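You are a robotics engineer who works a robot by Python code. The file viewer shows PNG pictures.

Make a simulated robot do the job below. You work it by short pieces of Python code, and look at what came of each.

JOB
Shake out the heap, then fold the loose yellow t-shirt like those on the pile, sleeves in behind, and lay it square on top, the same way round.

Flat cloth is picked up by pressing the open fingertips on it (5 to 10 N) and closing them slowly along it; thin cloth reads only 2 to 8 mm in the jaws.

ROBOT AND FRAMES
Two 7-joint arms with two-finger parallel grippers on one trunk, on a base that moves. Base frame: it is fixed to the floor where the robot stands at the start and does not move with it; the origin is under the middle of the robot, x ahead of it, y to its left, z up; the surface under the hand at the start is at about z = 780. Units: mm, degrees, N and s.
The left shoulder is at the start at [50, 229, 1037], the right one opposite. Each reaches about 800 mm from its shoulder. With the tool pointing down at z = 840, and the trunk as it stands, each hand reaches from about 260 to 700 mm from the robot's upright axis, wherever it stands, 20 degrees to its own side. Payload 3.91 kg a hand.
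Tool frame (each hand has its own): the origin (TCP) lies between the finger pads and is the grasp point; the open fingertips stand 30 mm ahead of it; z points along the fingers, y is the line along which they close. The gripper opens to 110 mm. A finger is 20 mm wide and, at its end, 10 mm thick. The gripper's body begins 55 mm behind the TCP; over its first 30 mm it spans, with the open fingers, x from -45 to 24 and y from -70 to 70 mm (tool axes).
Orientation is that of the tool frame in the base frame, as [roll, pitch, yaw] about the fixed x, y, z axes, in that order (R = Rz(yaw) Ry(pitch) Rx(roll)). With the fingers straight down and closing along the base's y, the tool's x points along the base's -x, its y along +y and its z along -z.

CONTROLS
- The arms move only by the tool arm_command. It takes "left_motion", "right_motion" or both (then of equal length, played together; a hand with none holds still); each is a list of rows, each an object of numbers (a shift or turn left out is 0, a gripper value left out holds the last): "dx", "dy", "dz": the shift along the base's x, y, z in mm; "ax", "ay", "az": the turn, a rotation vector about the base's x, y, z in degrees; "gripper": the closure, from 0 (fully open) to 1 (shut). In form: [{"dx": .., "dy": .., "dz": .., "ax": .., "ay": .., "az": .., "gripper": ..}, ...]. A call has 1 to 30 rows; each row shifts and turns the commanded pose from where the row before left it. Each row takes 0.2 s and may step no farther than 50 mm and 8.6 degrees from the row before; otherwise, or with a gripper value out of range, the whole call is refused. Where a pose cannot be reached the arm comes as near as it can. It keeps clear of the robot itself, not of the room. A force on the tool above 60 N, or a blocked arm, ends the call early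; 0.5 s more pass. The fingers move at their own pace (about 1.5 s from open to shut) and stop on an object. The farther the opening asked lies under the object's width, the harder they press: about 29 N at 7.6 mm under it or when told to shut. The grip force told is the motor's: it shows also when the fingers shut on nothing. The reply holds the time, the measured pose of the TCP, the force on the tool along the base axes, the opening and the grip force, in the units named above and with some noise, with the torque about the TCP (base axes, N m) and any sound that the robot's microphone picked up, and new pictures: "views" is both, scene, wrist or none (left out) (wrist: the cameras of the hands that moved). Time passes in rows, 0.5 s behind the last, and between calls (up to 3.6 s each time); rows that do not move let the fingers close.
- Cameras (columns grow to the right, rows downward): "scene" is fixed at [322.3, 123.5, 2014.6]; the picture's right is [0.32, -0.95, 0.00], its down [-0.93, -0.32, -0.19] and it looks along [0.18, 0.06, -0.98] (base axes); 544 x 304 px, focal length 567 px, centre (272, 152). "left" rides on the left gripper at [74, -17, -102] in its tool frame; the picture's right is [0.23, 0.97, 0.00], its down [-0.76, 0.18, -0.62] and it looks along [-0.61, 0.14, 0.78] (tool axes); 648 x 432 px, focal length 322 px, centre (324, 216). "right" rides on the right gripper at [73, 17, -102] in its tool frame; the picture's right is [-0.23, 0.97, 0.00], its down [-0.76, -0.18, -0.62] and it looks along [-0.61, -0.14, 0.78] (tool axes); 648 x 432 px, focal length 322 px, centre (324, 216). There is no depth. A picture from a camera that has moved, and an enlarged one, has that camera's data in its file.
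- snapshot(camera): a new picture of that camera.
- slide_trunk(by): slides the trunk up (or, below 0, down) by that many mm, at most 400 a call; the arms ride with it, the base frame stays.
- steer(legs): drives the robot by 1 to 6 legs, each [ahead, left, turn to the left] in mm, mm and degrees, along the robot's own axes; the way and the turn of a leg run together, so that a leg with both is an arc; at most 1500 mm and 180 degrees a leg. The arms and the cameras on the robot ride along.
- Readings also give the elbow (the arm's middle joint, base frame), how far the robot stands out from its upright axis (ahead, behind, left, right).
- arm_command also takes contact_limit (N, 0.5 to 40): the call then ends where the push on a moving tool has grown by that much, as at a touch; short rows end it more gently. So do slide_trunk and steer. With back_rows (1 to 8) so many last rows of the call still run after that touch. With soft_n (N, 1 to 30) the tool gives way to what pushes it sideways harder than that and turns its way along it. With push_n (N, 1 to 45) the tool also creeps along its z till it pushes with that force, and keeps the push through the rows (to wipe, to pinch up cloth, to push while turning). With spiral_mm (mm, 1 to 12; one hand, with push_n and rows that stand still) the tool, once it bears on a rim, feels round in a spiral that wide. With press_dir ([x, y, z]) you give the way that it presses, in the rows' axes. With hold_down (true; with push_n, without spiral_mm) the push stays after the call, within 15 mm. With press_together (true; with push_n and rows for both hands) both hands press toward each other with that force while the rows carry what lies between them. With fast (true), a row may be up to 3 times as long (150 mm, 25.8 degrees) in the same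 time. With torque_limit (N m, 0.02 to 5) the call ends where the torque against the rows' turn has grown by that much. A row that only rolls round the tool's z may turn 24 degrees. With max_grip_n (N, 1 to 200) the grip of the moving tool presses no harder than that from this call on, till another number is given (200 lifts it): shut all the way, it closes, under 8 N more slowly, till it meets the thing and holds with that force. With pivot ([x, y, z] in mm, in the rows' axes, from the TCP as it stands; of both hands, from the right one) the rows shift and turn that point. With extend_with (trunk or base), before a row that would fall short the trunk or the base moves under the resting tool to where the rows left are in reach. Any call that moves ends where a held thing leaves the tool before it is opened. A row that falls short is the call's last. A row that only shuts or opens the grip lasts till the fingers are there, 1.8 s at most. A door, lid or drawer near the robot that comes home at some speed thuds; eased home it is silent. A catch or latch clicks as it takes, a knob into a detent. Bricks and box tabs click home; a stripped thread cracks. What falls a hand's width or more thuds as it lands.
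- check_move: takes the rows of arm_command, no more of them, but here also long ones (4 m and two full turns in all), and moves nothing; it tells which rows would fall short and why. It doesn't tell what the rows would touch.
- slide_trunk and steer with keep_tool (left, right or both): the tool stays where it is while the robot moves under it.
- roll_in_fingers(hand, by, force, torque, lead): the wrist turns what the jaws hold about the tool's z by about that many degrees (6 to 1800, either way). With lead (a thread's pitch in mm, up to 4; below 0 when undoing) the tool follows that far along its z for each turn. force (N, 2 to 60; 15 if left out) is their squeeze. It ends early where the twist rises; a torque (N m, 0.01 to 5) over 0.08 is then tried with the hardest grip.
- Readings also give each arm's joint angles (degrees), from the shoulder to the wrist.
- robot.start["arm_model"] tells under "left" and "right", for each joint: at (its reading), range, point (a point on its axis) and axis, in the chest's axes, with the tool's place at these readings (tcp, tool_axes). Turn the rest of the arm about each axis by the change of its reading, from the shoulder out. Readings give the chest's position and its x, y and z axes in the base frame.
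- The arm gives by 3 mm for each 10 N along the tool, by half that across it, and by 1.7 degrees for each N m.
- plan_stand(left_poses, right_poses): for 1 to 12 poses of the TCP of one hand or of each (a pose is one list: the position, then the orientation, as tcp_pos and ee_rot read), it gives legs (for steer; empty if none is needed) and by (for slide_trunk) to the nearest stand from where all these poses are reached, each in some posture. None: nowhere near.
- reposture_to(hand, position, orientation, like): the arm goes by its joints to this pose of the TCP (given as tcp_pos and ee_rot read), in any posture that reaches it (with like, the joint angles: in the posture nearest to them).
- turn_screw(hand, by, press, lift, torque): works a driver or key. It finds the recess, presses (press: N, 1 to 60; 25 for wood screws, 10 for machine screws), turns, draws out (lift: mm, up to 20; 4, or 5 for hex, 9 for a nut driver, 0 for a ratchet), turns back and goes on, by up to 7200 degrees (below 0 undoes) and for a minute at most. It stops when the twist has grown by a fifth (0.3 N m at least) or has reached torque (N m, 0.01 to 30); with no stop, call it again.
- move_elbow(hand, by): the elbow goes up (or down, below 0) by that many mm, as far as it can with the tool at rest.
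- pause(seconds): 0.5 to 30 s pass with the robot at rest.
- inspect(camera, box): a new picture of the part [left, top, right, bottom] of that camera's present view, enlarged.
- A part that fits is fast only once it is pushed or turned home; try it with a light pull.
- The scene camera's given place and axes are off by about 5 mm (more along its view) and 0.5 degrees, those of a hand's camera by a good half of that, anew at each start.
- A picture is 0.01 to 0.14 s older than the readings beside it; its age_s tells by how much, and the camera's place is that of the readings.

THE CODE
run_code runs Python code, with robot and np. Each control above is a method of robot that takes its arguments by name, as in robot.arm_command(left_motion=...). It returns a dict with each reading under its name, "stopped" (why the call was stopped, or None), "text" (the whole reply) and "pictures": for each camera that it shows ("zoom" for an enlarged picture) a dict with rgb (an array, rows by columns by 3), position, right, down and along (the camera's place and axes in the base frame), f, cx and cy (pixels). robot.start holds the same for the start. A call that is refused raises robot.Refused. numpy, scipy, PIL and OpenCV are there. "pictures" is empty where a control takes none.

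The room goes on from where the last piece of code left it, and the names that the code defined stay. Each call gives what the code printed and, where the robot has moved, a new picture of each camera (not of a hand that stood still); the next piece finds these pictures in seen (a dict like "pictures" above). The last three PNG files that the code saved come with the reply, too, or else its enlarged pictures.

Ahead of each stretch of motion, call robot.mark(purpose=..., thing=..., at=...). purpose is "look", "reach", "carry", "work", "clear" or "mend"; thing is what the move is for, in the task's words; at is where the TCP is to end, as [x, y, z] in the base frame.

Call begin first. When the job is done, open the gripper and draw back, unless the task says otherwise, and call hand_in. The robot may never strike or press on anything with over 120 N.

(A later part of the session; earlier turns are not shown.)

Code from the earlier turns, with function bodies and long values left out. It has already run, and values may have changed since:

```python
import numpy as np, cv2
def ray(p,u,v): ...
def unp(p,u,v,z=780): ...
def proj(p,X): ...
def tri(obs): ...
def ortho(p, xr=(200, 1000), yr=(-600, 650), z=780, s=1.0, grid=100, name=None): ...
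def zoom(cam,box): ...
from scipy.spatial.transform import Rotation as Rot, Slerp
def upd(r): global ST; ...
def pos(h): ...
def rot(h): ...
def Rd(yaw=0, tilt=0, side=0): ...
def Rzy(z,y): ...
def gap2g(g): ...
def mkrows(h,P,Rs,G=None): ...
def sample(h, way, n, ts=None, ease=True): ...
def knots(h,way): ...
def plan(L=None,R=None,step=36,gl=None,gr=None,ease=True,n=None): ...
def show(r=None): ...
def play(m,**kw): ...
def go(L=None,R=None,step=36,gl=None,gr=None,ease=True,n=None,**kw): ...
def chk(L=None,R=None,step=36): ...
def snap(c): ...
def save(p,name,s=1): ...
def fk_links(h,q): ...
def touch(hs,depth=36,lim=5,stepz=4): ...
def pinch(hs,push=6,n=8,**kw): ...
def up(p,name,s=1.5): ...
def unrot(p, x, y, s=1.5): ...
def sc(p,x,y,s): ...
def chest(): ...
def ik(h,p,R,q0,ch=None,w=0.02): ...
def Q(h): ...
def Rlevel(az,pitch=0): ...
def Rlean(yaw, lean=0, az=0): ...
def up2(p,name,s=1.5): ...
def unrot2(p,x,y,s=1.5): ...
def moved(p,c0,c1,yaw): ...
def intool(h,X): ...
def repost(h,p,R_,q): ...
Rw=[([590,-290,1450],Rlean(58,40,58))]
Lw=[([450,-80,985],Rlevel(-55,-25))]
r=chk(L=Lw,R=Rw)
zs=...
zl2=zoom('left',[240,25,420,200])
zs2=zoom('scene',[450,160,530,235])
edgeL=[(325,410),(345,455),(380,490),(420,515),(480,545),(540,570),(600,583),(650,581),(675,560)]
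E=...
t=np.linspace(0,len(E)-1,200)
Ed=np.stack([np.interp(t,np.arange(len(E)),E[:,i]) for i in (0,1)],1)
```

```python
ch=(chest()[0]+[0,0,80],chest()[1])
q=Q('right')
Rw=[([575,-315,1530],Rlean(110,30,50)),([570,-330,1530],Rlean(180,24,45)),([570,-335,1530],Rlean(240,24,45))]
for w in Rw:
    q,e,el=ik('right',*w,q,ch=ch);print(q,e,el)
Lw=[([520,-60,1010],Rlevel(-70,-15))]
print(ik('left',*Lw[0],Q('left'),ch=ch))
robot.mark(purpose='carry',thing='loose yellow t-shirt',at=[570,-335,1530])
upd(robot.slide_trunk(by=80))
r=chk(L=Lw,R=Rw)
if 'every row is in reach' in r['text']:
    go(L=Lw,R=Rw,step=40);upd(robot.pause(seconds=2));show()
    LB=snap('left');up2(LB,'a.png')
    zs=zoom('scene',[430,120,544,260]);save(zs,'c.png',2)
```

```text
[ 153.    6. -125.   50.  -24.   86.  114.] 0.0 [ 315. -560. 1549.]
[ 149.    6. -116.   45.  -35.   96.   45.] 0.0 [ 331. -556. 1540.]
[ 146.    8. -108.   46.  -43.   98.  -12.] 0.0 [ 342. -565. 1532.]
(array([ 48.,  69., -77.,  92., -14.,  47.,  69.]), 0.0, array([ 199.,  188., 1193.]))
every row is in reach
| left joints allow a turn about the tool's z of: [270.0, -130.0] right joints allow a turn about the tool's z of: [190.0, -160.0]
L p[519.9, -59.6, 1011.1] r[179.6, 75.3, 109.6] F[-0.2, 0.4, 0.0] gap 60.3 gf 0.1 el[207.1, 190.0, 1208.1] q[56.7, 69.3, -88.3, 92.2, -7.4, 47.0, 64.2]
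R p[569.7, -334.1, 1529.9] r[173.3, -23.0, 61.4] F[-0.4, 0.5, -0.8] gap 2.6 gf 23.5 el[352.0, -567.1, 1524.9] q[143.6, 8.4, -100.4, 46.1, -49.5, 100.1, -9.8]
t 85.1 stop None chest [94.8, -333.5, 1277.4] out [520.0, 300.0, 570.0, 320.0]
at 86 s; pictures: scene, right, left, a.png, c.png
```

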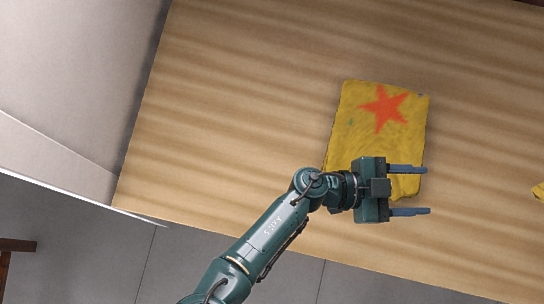

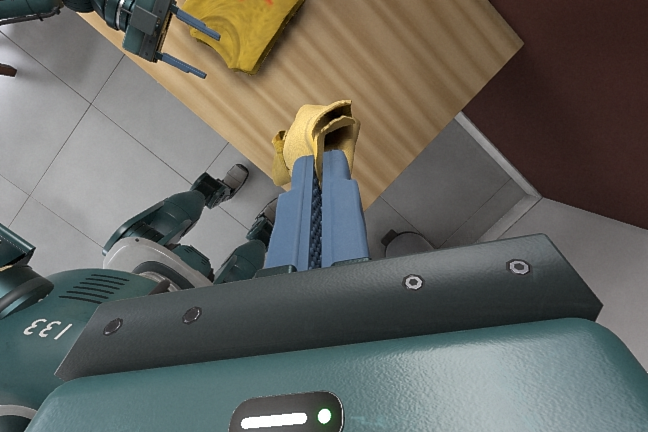

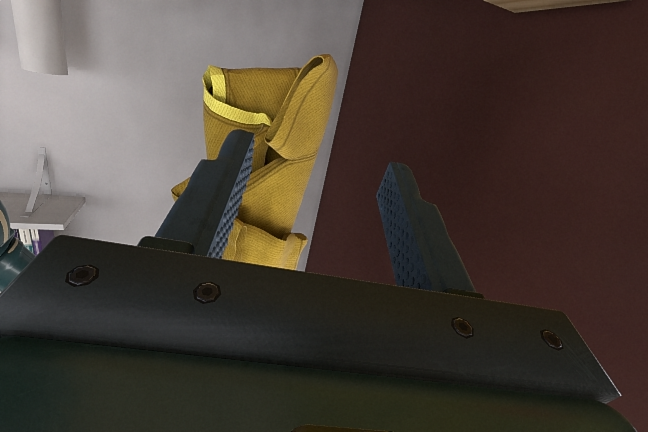

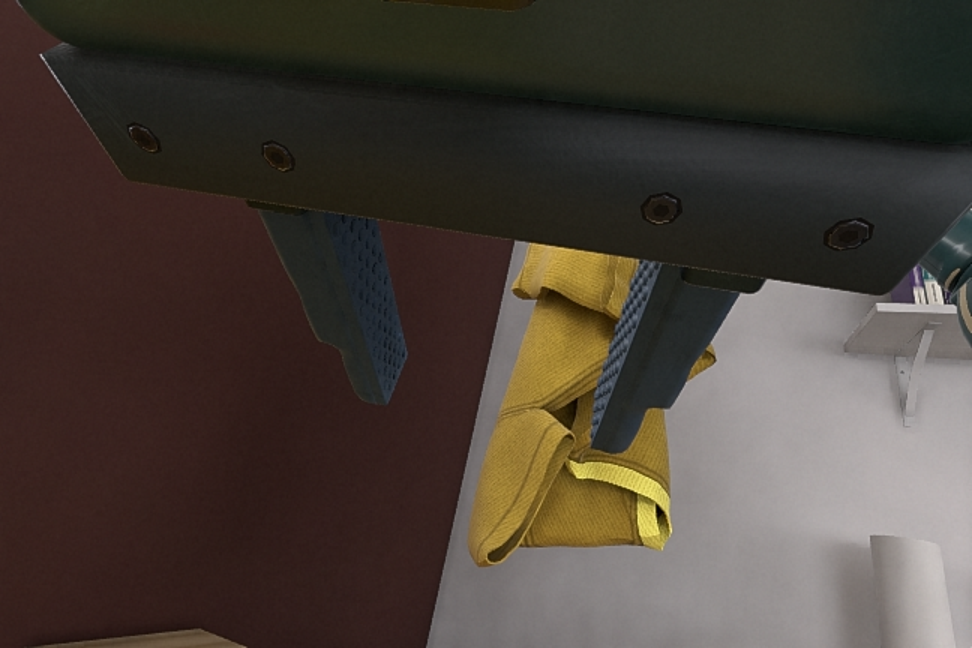

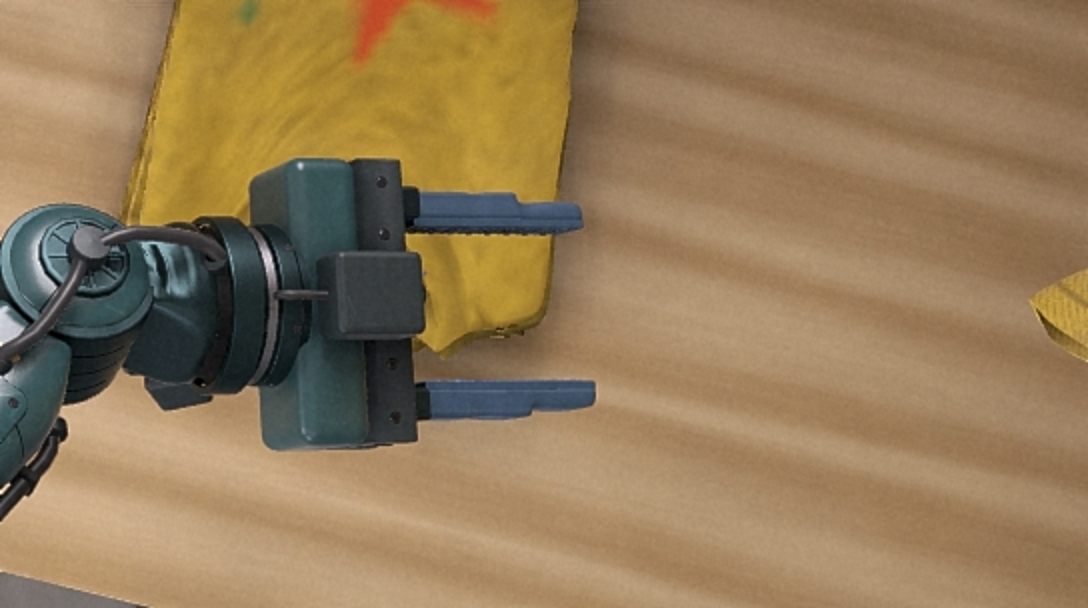

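```python
zl3=zoom('left',[160,40,370,200]);up2(zl3,'a.png')
zs3=zoom('scene',[494,170,544,215]);save(zs3,'c.png',2)
zr3=zoom('right',[250,85,385,190]);save(zr3,'b.png',1.5)
```

```text
at 87 s; pictures: a.png, c.png, b.png
```

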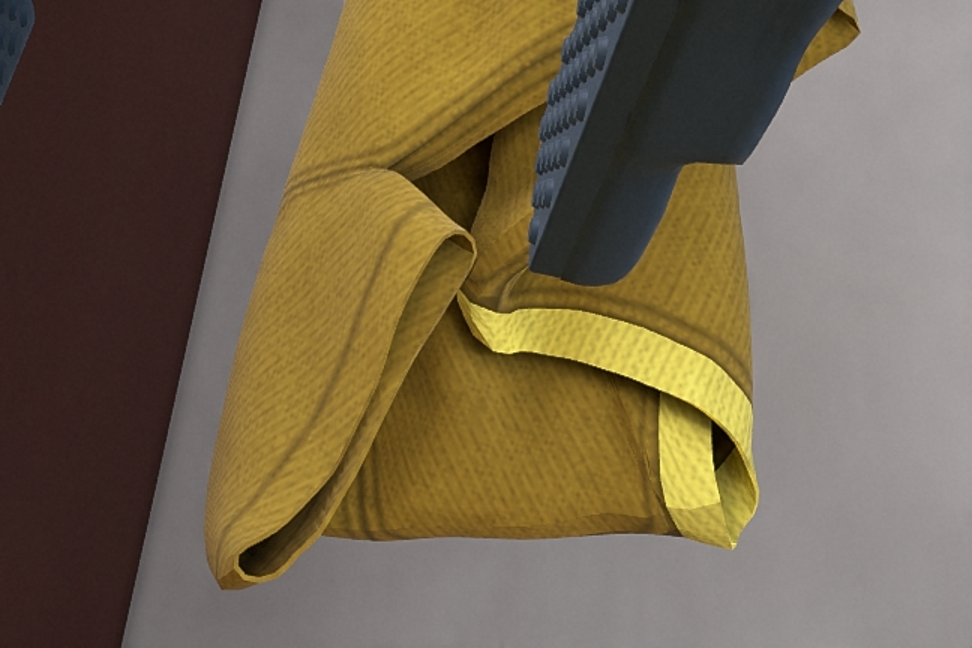

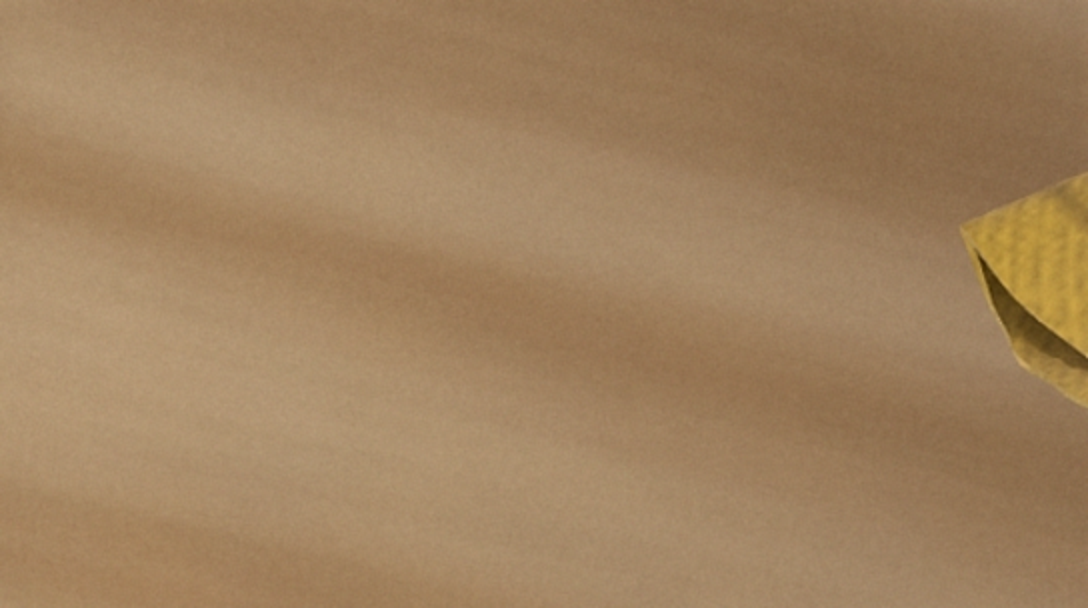

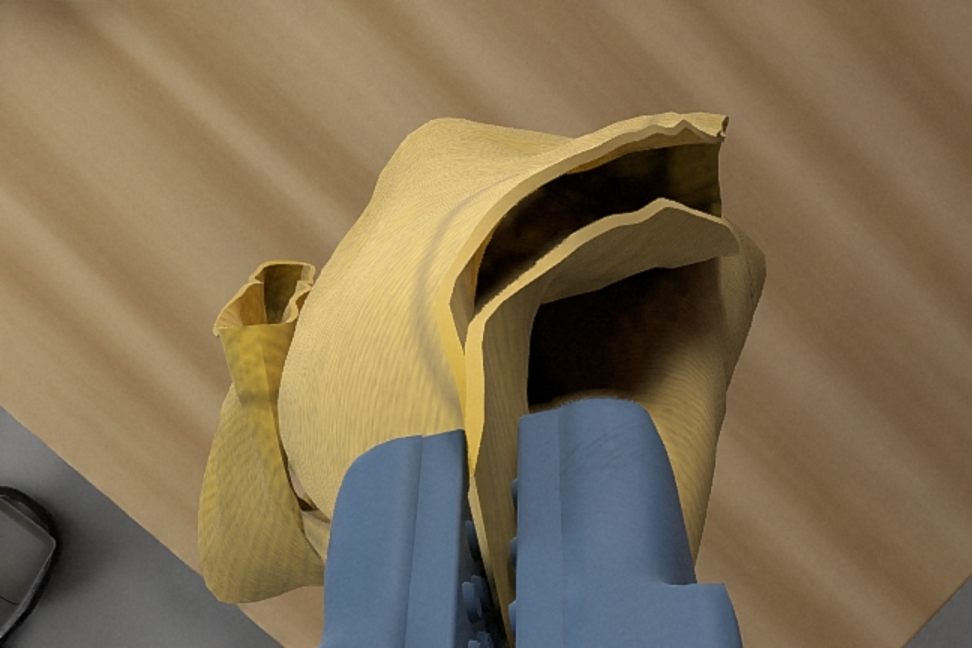

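```python
c1=tri([unrot2(zl3,224,588),sc(zs3,962,228,2)]);print(c1)
print(tri([unrot2(zl3,272,580),sc(zs3,1018,360,2)]))
c=c1[0]
Rg=Rlevel(-85,5);zt=Rg.as_matrix()[:,2];p=c+[-6,0,14]-zt*85
print(p,ik('left',p,Rg,Q('left')),ik('left',p+zt*80,Rg,Q('left')))
```

```text
(array([ 615.91056013, -304.34466311,  942.75640579]), [array([0., 0.]), array([-0.2, -0. ])])
(array([ 602.72944026, -313.33656275,  946.83781723]), [array([-8.9, -3.2]), array([ -1.5, -13.3])])
[ 602.53051257 -219.9903336   949.34816766] (array([ 51.,  25., -84.,  44.,  -2.,  73.,  55.]), 0.0, array([ 342.,   29., 1097.])) (array([ 52.,  17., -83.,  46.,  -2.,  65.,  55.]), 0.0, array([ 355.,   -7., 1091.]))
at 87 s; pictures: none, as the robot has not moved
```

```python
def roll(R_,a): return R_*Rot.from_euler('z',a,degrees=True)
Rg=roll(Rlevel(-75,0),15);zt=Rg.as_matrix()[:,2];print(Rg.as_matrix().round(2))
p=c+[-8,-2,14]-zt*75
print(ik('left',p,Rg,Q('left')))
robot.mark(purpose='reach',thing='cuff of the t-shirt',at=p.round().tolist())
go(L=[(p,Rg)],gl=gap2g(54),step=25);show()
zl4=zoom('left',[200,30,440,230]);up2(zl4,'a.png')
```

```text
[[ 0.25  0.93  0.26]
 [ 0.07  0.25 -0.97]
 [-0.97  0.26 -0.  ]]
(array([ 46.,  35., -79.,  69.,  -4.,  49.,  40.]), 0.0, array([ 305.,   76., 1096.]))
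| left joints allow a turn about the tool's z of: [240.0, -160.0]
L p[587.9, -234.2, 956.9] r[90.4, 75.0, 15.6] F[-0.2, 1.1, -0.2] gap 54.3 gf 0.1 el[303.9, 76.0, 1095.9] q[46.1, 34.9, -78.5, 69.0, -4.3, 48.3, 39.6]
R p[569.5, -333.9, 1530.0] r[173.3, -23.0, 61.4] F[-0.2, 0.6, -0.8] gap 2.6 gf 23.8 el[352.0, -567.1, 1524.9] q[143.6, 8.4, -100.4, 46.1, -49.5, 100.1, -9.8]
t 88.9 stop None chest [94.7, -333.4, 1277.4] out [550.0, 300.0, 460.0, 320.0]
at 89 s; pictures: scene, left, a.png
```

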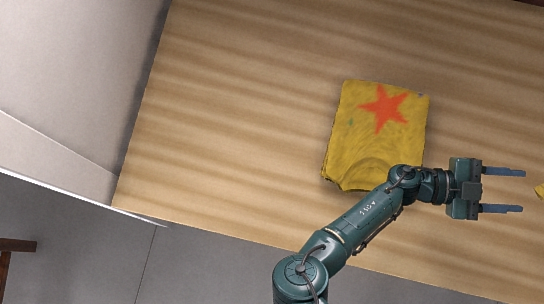

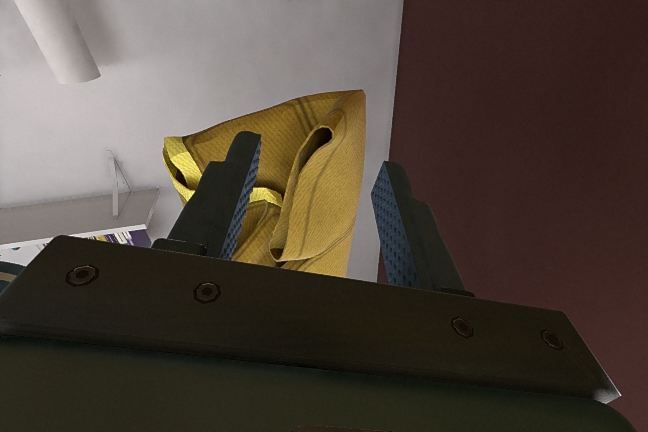

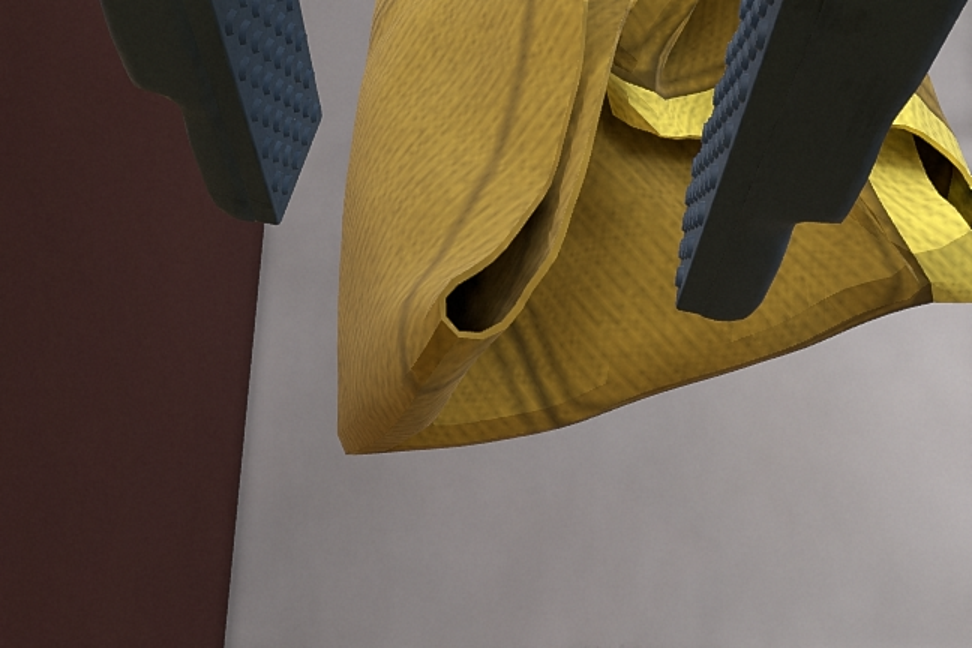

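```python
X,res=tri([unrot2(zl3,255,583),unrot2(zl4,475,337)]);print(X,res,intool('left',X))
X2,res=tri([unrot2(zl3,238,560),unrot2(zl4,443,300)]);print(X2,res,intool('left',X2))
X3,res=tri([unrot2(zl3,222,588),unrot2(zl4,346,453)]);print(X3,res,intool('left',X3))
X4,res=tri([unrot2(zl3,735,547),unrot2(zl4,972,302)]);print(X4,res)
X5,res=tri([unrot2(zl3,372,538),unrot2(zl4,552,428)]);print('shoulder',X5,res)
```

```text
[ 602.26915307 -289.1303731   946.88744246] [array([2.1, 1.3]), array([-3.6, -1.1])] [ 9.43015932 -3.09529954 56.79402234]
[ 605.6403225  -283.28737904  951.15587576] [array([2.5, 1.3]), array([-4.1, -1.1])] [ 6.55423227  2.63045434 52.03275445]
[ 631.58945675 -324.13690817  941.84543061] [array([13.5,  5.1]), array([-21.3,  -2.5])] [19.17296544 14.07453168 98.27696117]
[ 502.4014833  -402.03695095  985.25591853] [array([4.7, 5.3]), array([-7.4, -3.9])]
shoulder [ 607.84055559 -387.73163099  963.27769848] [array([3.7, 2.8]), array([-5.5, -2.1])]
at 89 s; pictures: none, as the robot has not moved
```

```python
Rm=rot('left').as_matrix();p=pos('left')+Rm@np.array([-1,2,54])
robot.mark(purpose='reach',thing='cuff of the t-shirt',at=p.round().tolist())
go(L=[(p,None)],step=14)
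zl5=zoom('left',[200,60,440,260]);up2(zl5,'a.png')
pinch(['left'],push=None,n=5);upd(robot.pause(seconds=.6));show()
zl6=zoom('left',[200,60,440,260]);up2(zl6,'b.png')
```

```text
| left joints allow a turn about the tool's z of: [240.0, -160.0]
| left joints allow a turn about the tool's z of: [240.0, -160.0]
L p[604.0, -285.8, 958.4] r[90.8, 75.0, 15.9] F[0.0, 0.8, 0.0] gap 3.1 gf 4.9 el[325.0, 43.0, 1089.1] q[47.5, 27.6, -79.0, 65.5, -5.1, 44.3, 40.4]
R p[569.7, -334.1, 1529.9] r[173.3, -23.0, 61.4] F[-0.5, 0.6, -0.7] gap 2.6 gf 23.6 el[352.0, -567.1, 1524.9] q[143.6, 8.4, -100.4, 46.1, -49.5, 100.1, -9.8]
t 97.8 stop None chest [94.8, -333.5, 1277.4] out [560.0, 300.0, 420.0, 320.0]
at 98 s; pictures: scene, left, a.png, b.png
```

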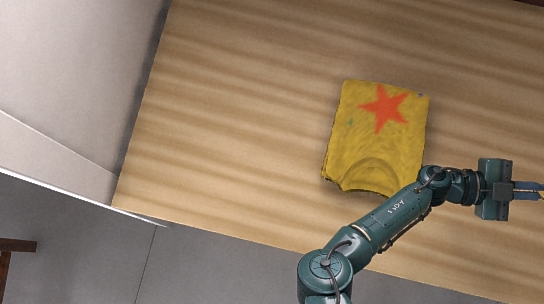

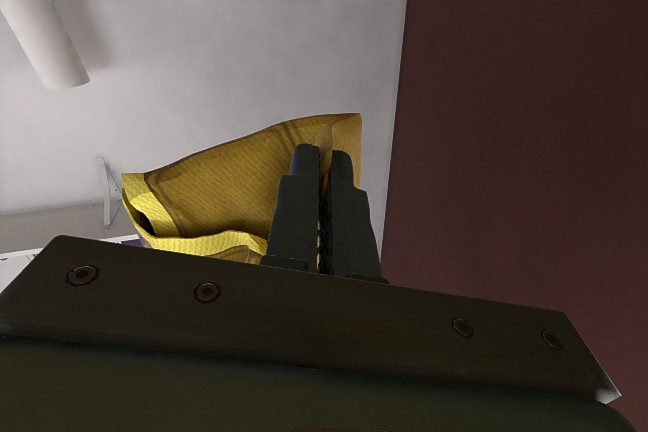

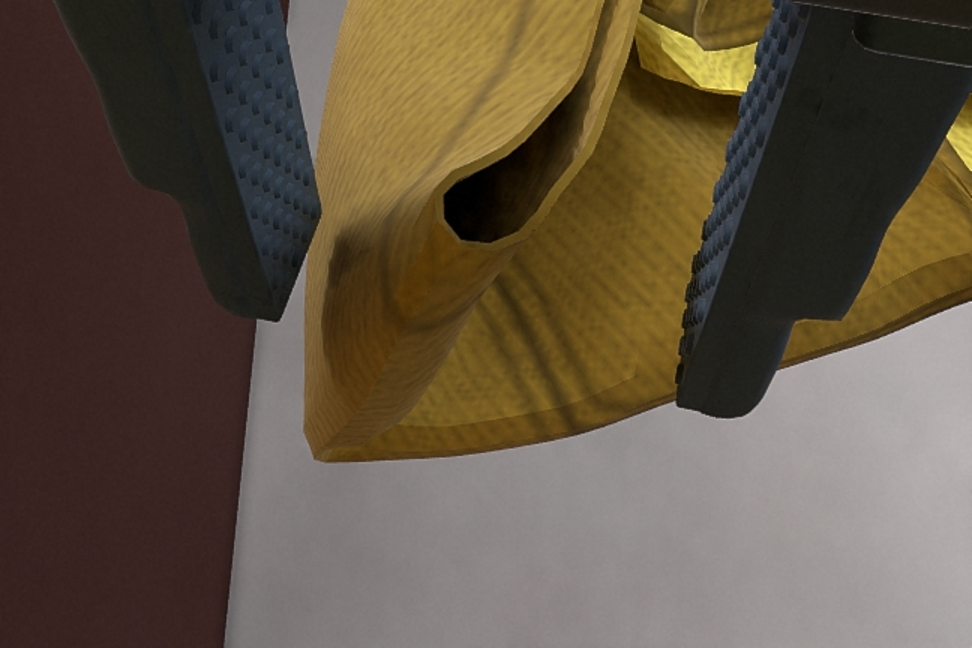

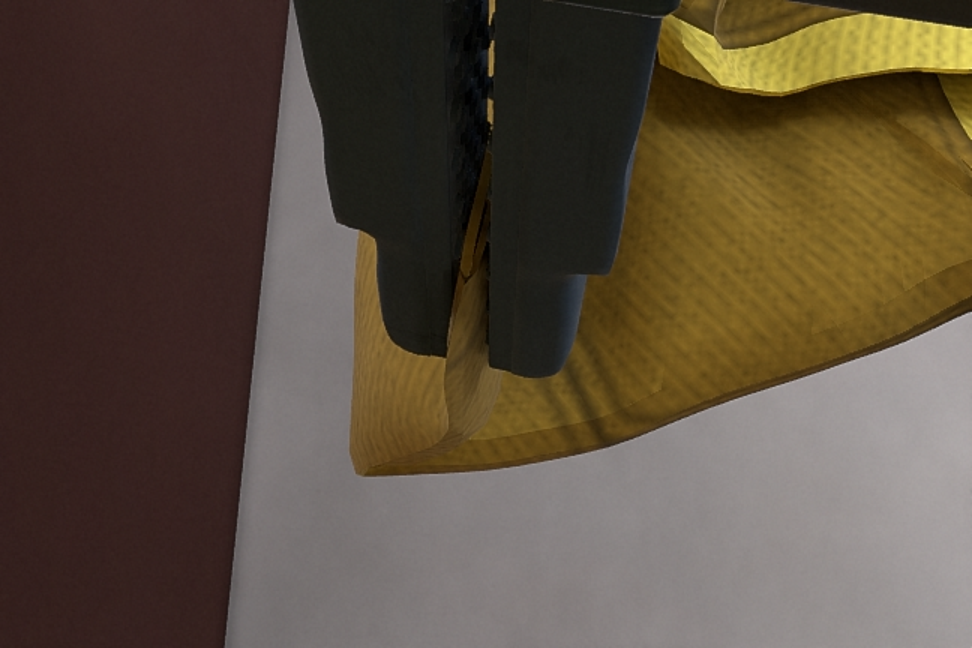

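```python
im=np.rot90(LB['rgb'],2);save(np.ascontiguousarray(im[150:320,320:500]),'a.png',5)
zr3=zoom('right',[250,85,385,190]);save(zr3,'b.png',1.5)
save(snap('right'),'c.png',1.5)
```

```text
at 98 s; pictures: a.png, b.png, c.png
```

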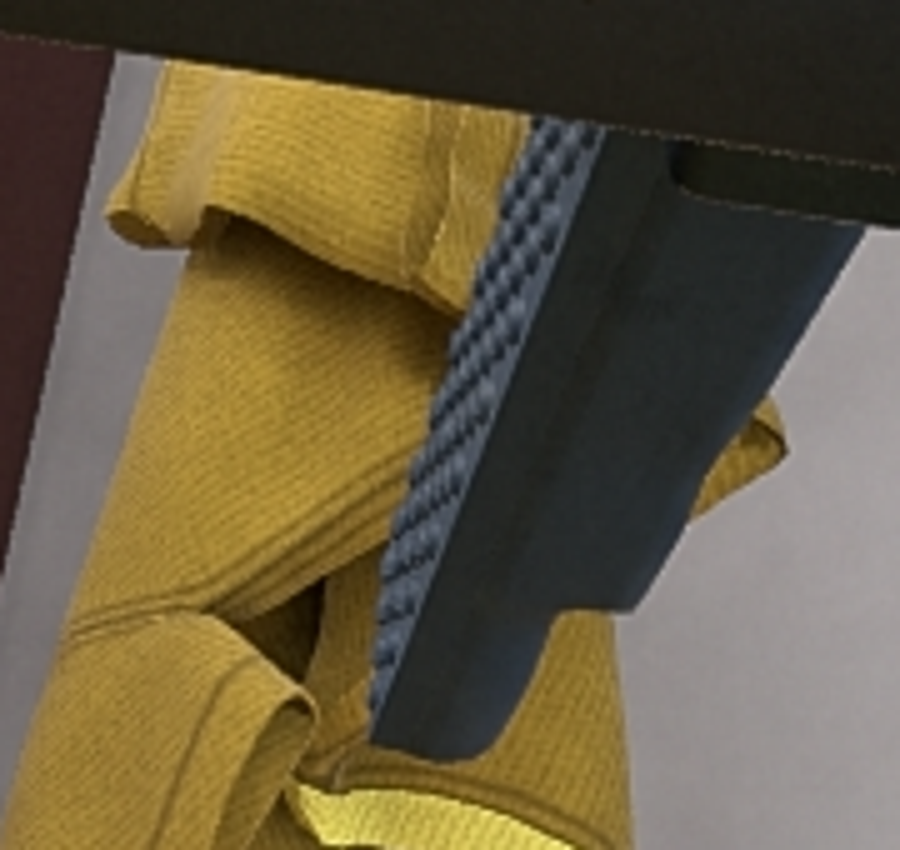

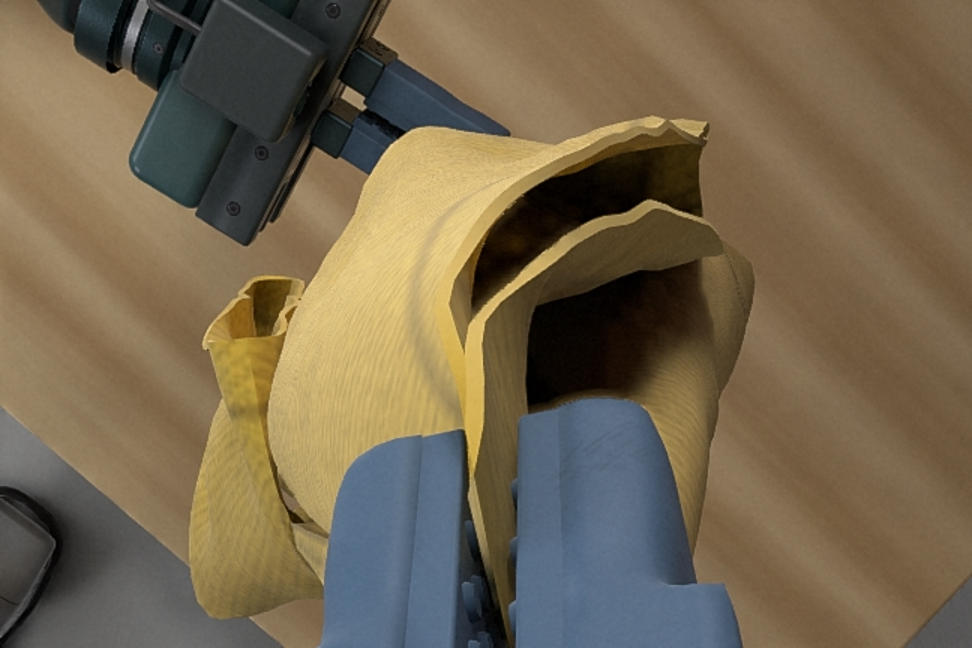

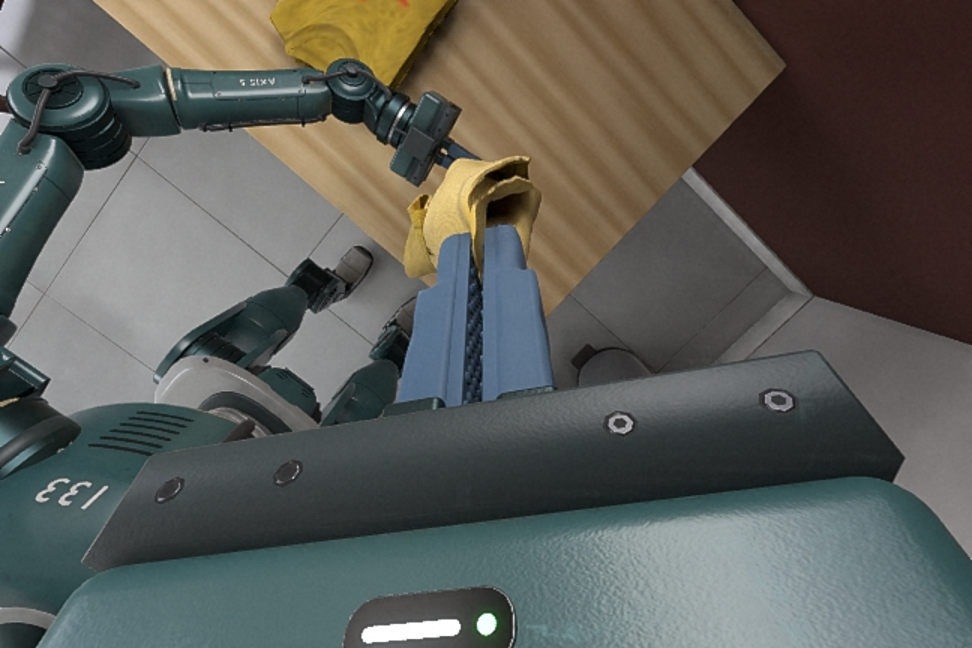

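```python
for px in [(208,347),(245,278),(300,280),(290,330)]:
    print(px,tri([unrot2(LB,716,360),sc(zr3,*px,1.5)]))
for z in (1050,1100,1150): print(z,unp(*sc(zr3,208,347,1.5),z).round(),unp(*sc(zr3,275,280,1.5),z).round(),unp(*sc(zr3,205,610,1.5),z).round(),unp(*sc(zr3,320,570,1.5),z).round())
print(tri([unrot2(LB,513,290),sc(zr3,410,130,1.5)]))
```

```text
(208, 347) (array([ 493.80343211, -267.81424301, 1090.71699746]), [array([29.4, -1.8]), array([-46.4,  42.3])])
(245, 278) (array([ 503.97197621, -261.82200797, 1088.40419602]), [array([41.1, -1. ]), array([-63.5,  60.3])])
(300, 280) (array([ 509.54404312, -273.19267804, 1093.56039038]), [array([45.3, -0.3]), array([-73. ,  70.4])])
(290, 330) (array([ 503.98728035, -280.61633124, 1096.17125247]), [array([38.6, -1. ]), array([-63.7,  60.1])])
1050 [ 515. -266. 1050.] [ 543. -266. 1050.] [ 459. -320. 1050.] [ 493. -335. 1050.]
1100 [ 521. -270. 1100.] [ 547. -270. 1100.] [ 469. -319. 1100.] [ 500. -334. 1100.]
1150 [ 527. -274. 1150.] [ 550. -274. 1150.] [ 480. -319. 1150.] [ 508. -332. 1150.]
(array([ 607.13121305, -266.30925821, 1142.30409194]), [array([-7.5, -2.2]), array([  7.8, -25.4])])
at 98 s; pictures: none, as the robot has not moved
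```

```python
robot.mark(purpose='mend',thing='cuff of the t-shirt',at=[540,-130,1100])
play({'left_motion':[dict(gripper=gap2g(36))]})
zt=rot('left').as_matrix()[:,2]
go(L=[(pos('left')-zt*70+[0,0,10],None),([545,-130,1100],Rlevel(-88,-12))],gl=gap2g(70),step=28);upd(robot.pause(seconds=1));show()
LC=snap('left');zl3=zoom('left',[160,0,480,240]);up2(zl3,'a.png')
zr3=zoom('right',[250,85,385,190]);save(zr3,'b.png',1.5)
zs3=zoom('scene',[474,160,544,230]);save(zs3,'c.png',1)
```

```text
| left joints allow a turn about the tool's z of: [240.0, -160.0]
| left joints allow a turn about the tool's z of: [280.0, -120.0]
L p[544.5, -130.3, 1099.5] r[-179.8, 78.1, 92.1] F[0.1, 1.0, 0.1] gap 70.1 gf 0.1 el[271.1, 166.9, 1220.1] q[71.0, 58.6, -88.7, 88.9, -15.0, 59.8, 79.4]
R p[569.7, -334.1, 1529.9] r[173.3, -23.0, 61.4] F[-0.2, 0.1, -0.9] gap 2.6 gf 23.7 el[352.0, -567.1, 1524.9] q[143.6, 8.4, -100.4, 46.1, -49.5, 100.1, -9.8]
t 102.0 stop None chest [94.8, -333.5, 1277.4] out [530.0, 300.0, 540.0, 320.0]
at 102 s; pictures: scene, left, a.png, b.png, c.png
```

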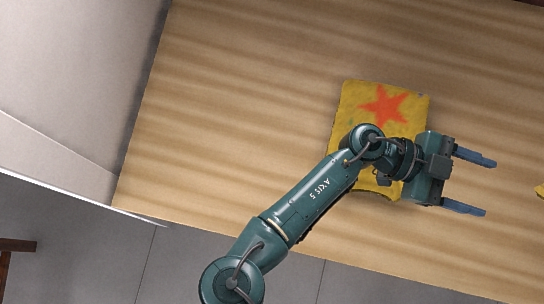

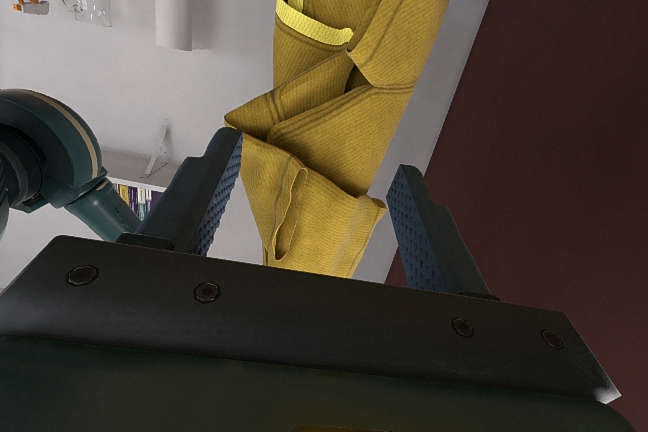

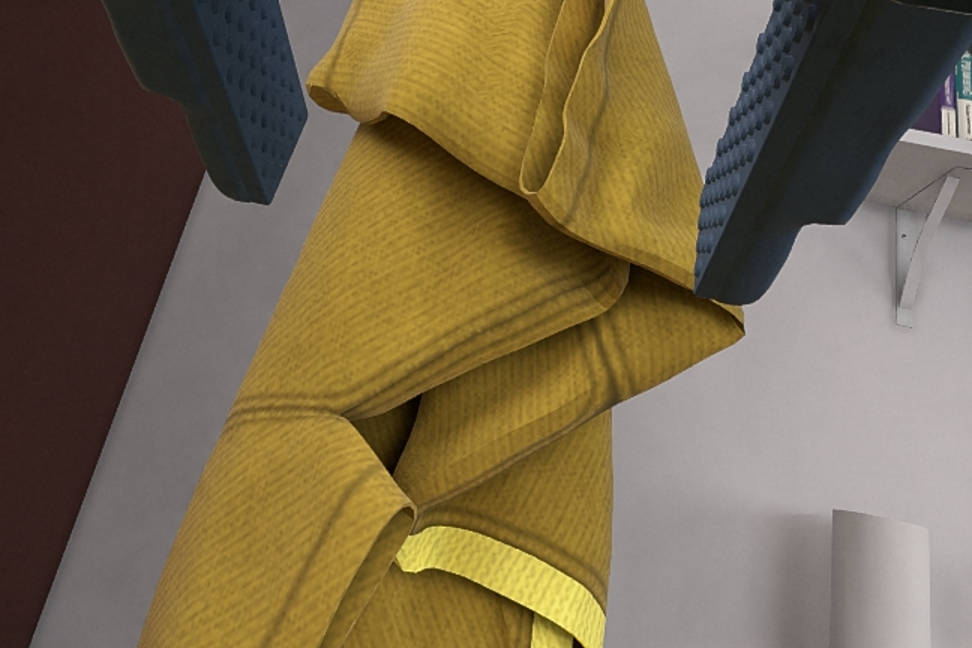

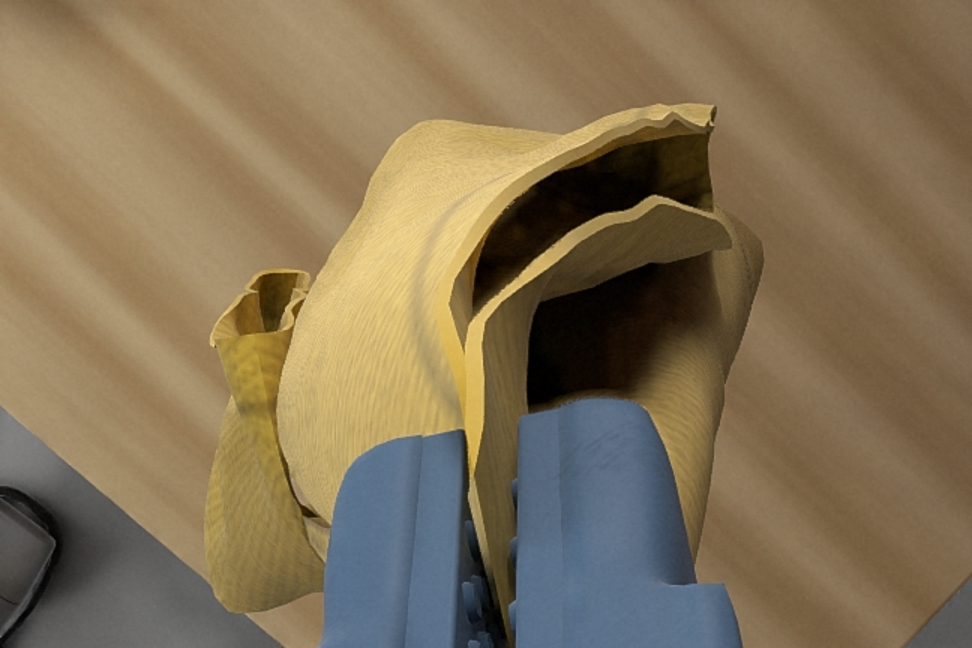

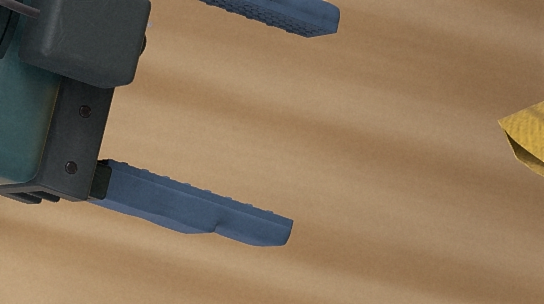

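```python
for px in [(212,345),(245,290),(265,272),(305,275),(290,330)]:
    print(px,tri([unrot2(zl3,528,195),sc(zr3,*px,1.5)]))
print('LB',tri([unrot2(zl3,528,195),unrot2(LB,(320+410/5)*1.5,(150+283/5)*1.5)]))
print('apex',tri([unrot2(zl3,745,335),unrot2(LB,716,360)]),tri([unrot2(zl3,745,335),sc(zr3,228,610,1.5)]))
print('hemA',tri([unrot2(zl3,306,85),unrot2(LB,512,288)]))
print('hemA2',tri([unrot2(zl3,386,115),unrot2(LB,542,287)]))
print('armpitA',tri([unrot2(zl3,343,418),unrot2(LB,543,408)]))
print('cuff under',tri([unrot2(LC,(648-280)*1.5,(432-262)*1.5),sc(zr3,265,272,1.5)]),tri([unrot2(LC,(648-280)*1.5,(432-262)*1.5),sc(zr3,240,340,1.5)]))
zl4=zoom('left',[220,110,400,270]);up2(zl4,'a.png')
```

```text
(212, 345) (array([ 536.8228393 , -272.14554981, 1132.71022688]), [array([-23. ,  -2.3]), array([ 18.7, -20.4])])
(245, 290) (array([ 544.40946424, -268.52278322, 1130.67960787]), [array([-5.8, -0.8]), array([ 4.6, -5. ])])
(265, 272) (array([ 547.84876992, -269.08771086, 1130.67246496]), [array([1.6, 0.2]), array([-1.3,  1.7])])
(305, 275) (array([ 551.71489973, -276.95153382, 1133.16131278]), [array([8.1, 1.3]), array([-6.8,  8. ])])
(290, 330) (array([ 545.95949675, -283.62988436, 1135.62022273]), [array([-5.2, -0.7]), array([ 4.3, -4.7])])
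LB (array([ 547.44504111, -281.1450896 , 1135.33608936]), [array([-1.9,  1. ]), array([ 0.7, -0.5])])
apex (array([ 469.80801165, -322.31408462, 1115.52811315]), [array([-2.9,  1.9]), array([ 1.2, -1. ])]) (array([ 473.84764426, -322.93026835, 1113.74535869]), [array([ 5.9, -0.1]), array([-6. ,  3.9])])
hemA (array([ 639.72875457, -305.39988096, 1169.52169032]), [array([-2.9,  0.6]), array([ 1.1, -0.4])])
hemA2 (array([ 596.42407294, -270.80254744, 1149.73078163]), [array([-3.1,  1.1]), array([ 1.2, -0.6])])
armpitA (array([ 590.38761224, -303.29457274, 1060.24479911]), [array([-5.3,  1.3]), array([ 2. , -0.6])])
cuff under (array([ 549.66841811, -277.65051977, 1232.46589792]), [array([6.5, 0.6]), array([-14.6,  15.4])]) (array([ 543.49191404, -283.88181404, 1237.25214165]), [array([-0.2, -0. ]), array([ 0.5, -0.3])])
at 102 s; pictures: a.png
```

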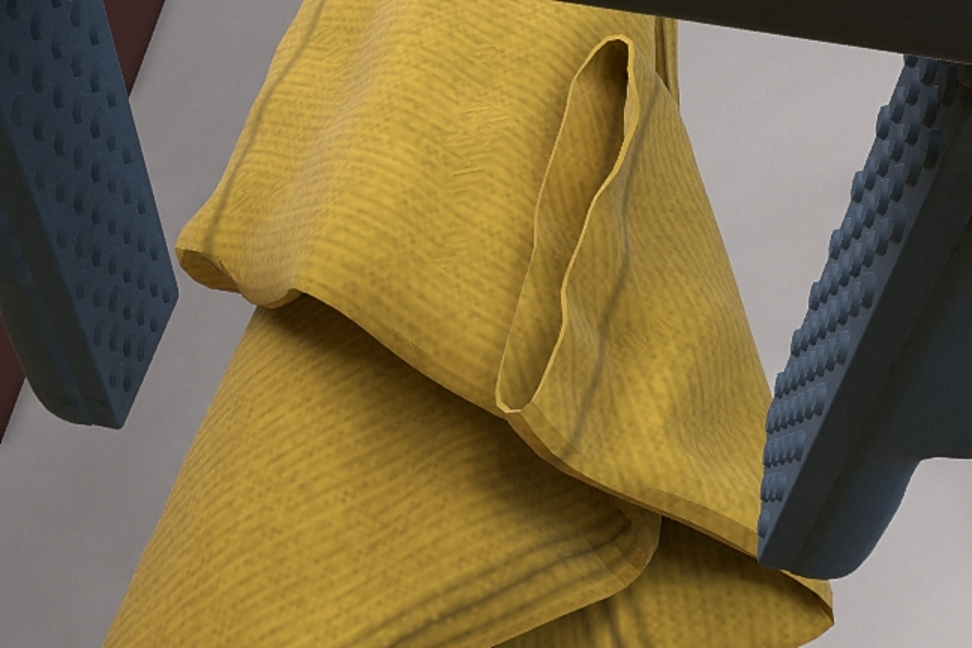

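```python
axis=np.array([579,-325,0.]);Qz=Rot.from_euler('z',40,degrees=True)
c=Qz.apply(np.array([547,-273,1132.])-axis)+axis;print(c)
Rg=Rlevel(-102,0);zt=Rg.as_matrix()[:,2];p=c+[0,0,12]-zt*95
Rw=[([570,-334,1530],Rlean(280,24,45))]
print(ik('left',p,Rg,Q('left')),ik('left',p+zt*90,Rg,Q('left')))
robot.mark(purpose='reach',thing='cuff of the t-shirt',at=p.round().tolist())
go(L=[(p,Rg)],R=Rw,gl=gap2g(40),step=26);upd(robot.pause(seconds=1.5));show()
zl5=zoom('left',[200,60,440,260]);up2(zl5,'a.png')
zr5=zoom('right',[250,85,385,190]);save(zr5,'b.png',1.5)
```

```text
[ 521.06162212 -305.73489247 1132.        ]
(array([ 71.,  45., -85.,  84.,  -8.,  68.,  79.]), 0.0, array([ 326.,  123., 1202.])) (array([ 70.,  38., -86.,  91., -10.,  54.,  80.]), 0.0, array([ 350.,   94., 1190.]))
| left joints allow a turn about the tool's z of: [280.0, -120.0] right joints allow a turn about the tool's z of: [230.0, -120.0]
L p[541.1, -213.0, 1143.8] r[124.8, 89.8, 23.0] F[-0.1, 1.3, -0.4] gap 40.1 gf 0.0 el[325.9, 123.1, 1201.0] q[70.3, 45.2, -84.7, 84.0, -8.9, 67.8, 79.0]
R p[570.4, -334.6, 1529.9] r[159.9, -13.7, 102.5] F[-0.1, 0.0, -0.8] gap 2.6 gf 23.7 el[358.9, -569.0, 1520.0] q[141.9, 8.9, -96.2, 46.2, -53.0, 101.2, -48.9]
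t 105.7 stop None chest [94.8, -333.5, 1277.5] out [560.0, 300.0, 500.0, 320.0]
at 106 s; pictures: scene, right, left, a.png, b.png
```

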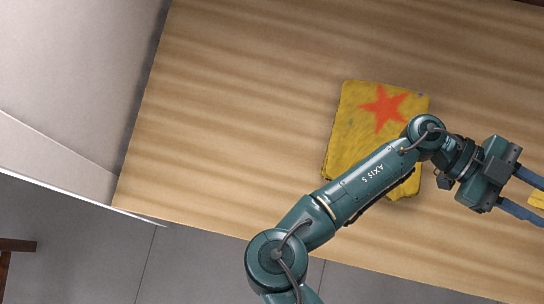

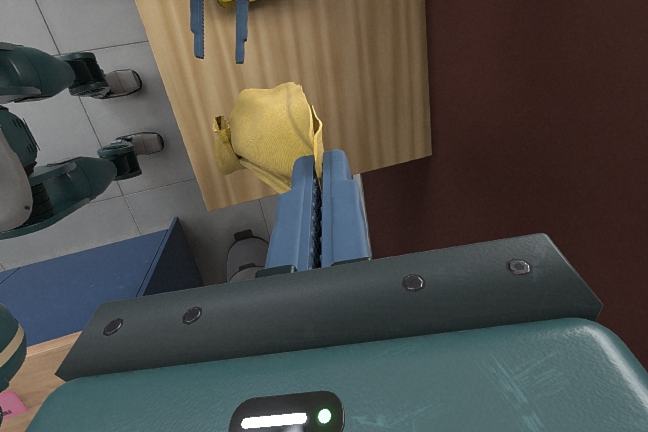

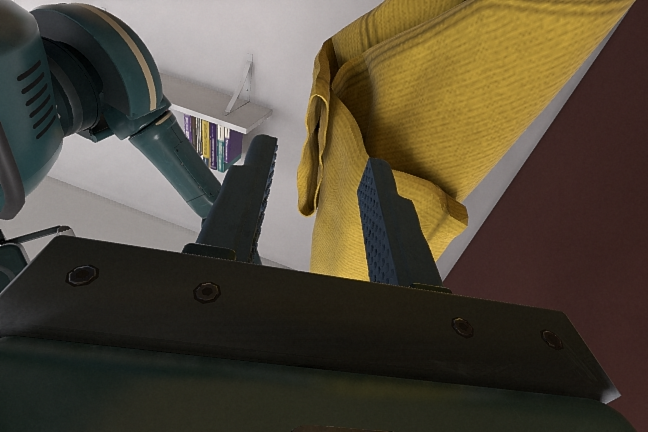

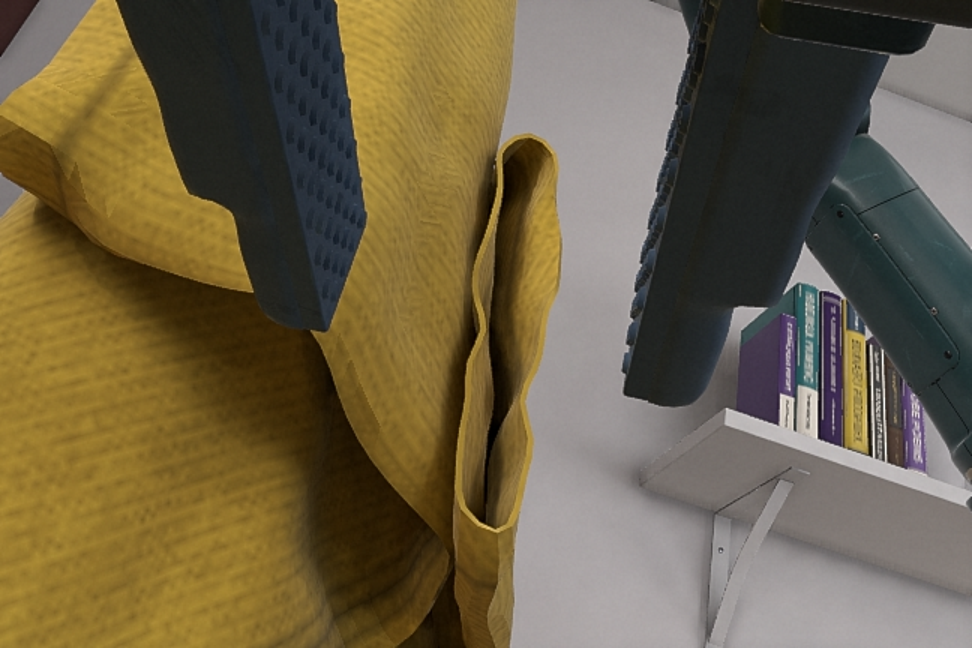

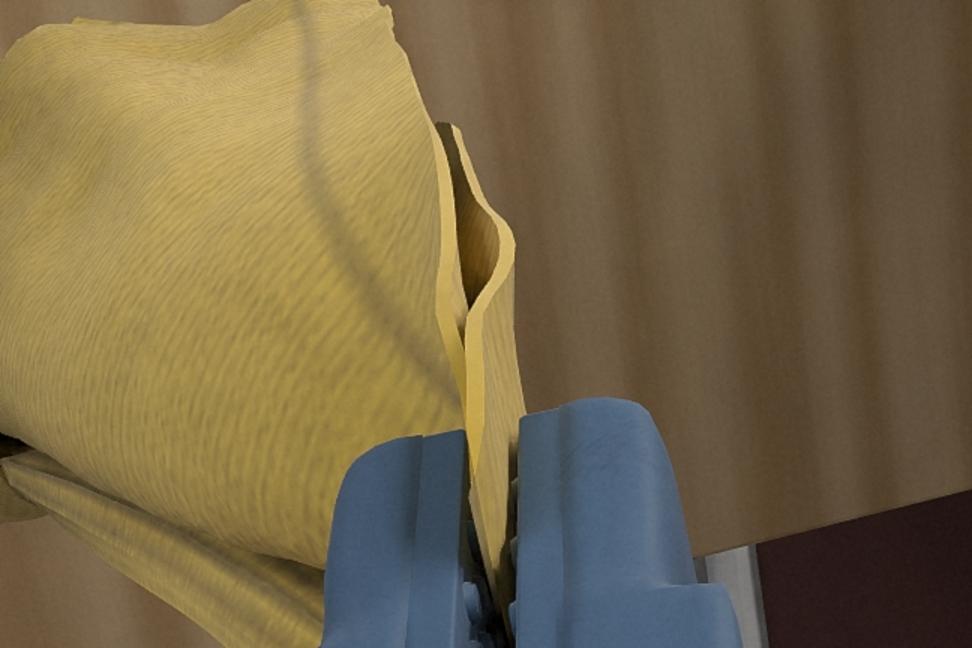

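```python
zr6=zoom('right',[190,30,310,190]);save(zr6,'b.png',1.5)
RB=snap('right')
for px in [(215,119),(220,116),(226,118)]:
    X,res=tri([unrot2(zl5,495,530),(RB,*px)]);print(X.round(),res,intool('left',X).round(1))
X=unp(*unrot2(zl5,495,530),1132);print(X,intool('left',X))
for px in [(455,500),(520,510),(320,335),(370,455),(445,550)]:
    X=unp(*unrot2(zl5,*px),1135);print(px,X.round(),intool('left',X).round())
```

```text
[ 517. -317. 1136.] [array([9.1, 1.9]), array([-2. , -0.1])] [  7.4  -2.9 106.5]
[ 521. -313. 1135.] [array([21.1,  4.8]), array([-4.5, -0.2])] [  8.8   0.4 101.9]
[ 524. -316. 1136.] [array([34.4,  8.4]), array([-7.5, -0.3])] [  8.    4.7 104.1]
[ 515.89730584 -302.94489189 1132.        ] [11.59627139 -6.31025115 93.22127756]
(455, 500) [ 524. -302. 1135.] [ 9.  2. 91.]
(520, 510) [ 513. -297. 1135.] [  9. -10.  88.]
(320, 335) [ 555. -251. 1135.] [ 9. 22. 35.]
(370, 455) [ 542. -293. 1135.] [ 9. 17. 78.]
(445, 550) [ 521. -334. 1135.] [  9.   5. 123.]
at 106 s; pictures: b.png
```

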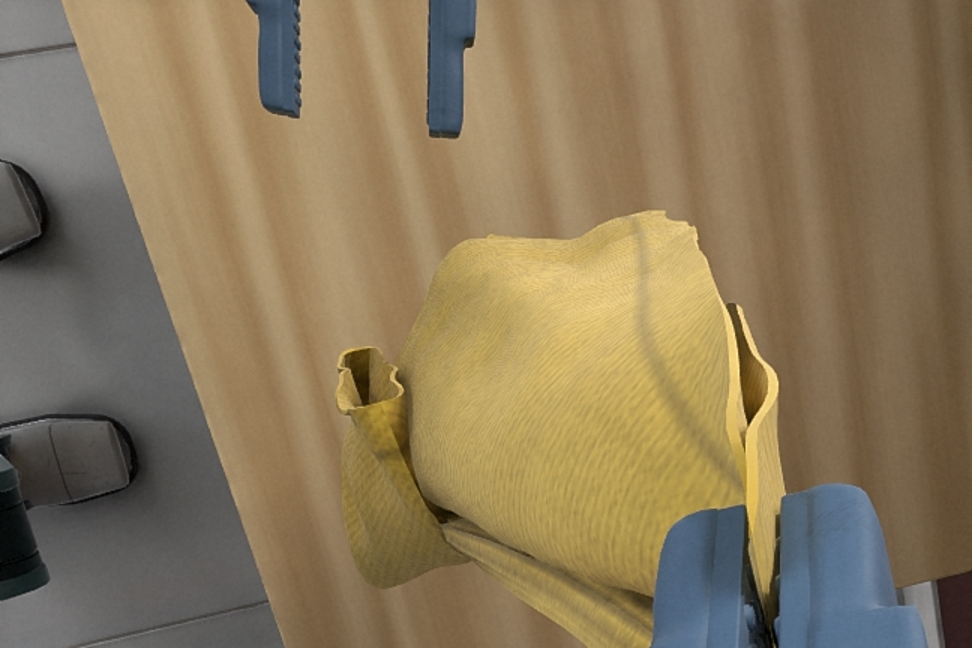

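```python
Rm=rot('left').as_matrix();p0=pos('left');p=p0+Rm@np.array([-2,-6,96])
robot.mark(purpose='reach',thing='cuff of the t-shirt',at=p.round().tolist())
go(L=[(p0+Rm@np.array([-2,-7,50]),None),(p,None)],gl=gap2g(27),step=14);show()
zl5=zoom('left',[200,60,440,260]);up2(zl5,'a.png')
zr6=zoom('right',[180,60,300,190]);save(zr6,'b.png',1.5)
```

```text
| left joints allow a turn about the tool's z of: [290.0, -130.0]
L p[514.9, -305.9, 1146.0] r[128.2, 89.8, 26.3] F[0.3, 1.5, -0.2] gap 27.1 gf 0.1 el[350.0, 96.2, 1194.8] q[70.9, 38.4, -87.1, 93.0, -9.2, 51.9, 79.5]
R p[570.3, -334.5, 1529.9] r[159.9, -13.7, 102.6] F[-0.2, 0.1, -0.8] gap 2.6 gf 23.3 el[359.0, -567.9, 1518.9] q[141.9, 8.8, -96.2, 46.0, -53.0, 101.3, -48.9]
t 108.0 stop None chest [94.8, -333.5, 1277.1] out [520.0, 300.0, 470.0, 320.0]
at 109 s; pictures: scene, left, a.png, b.png
```

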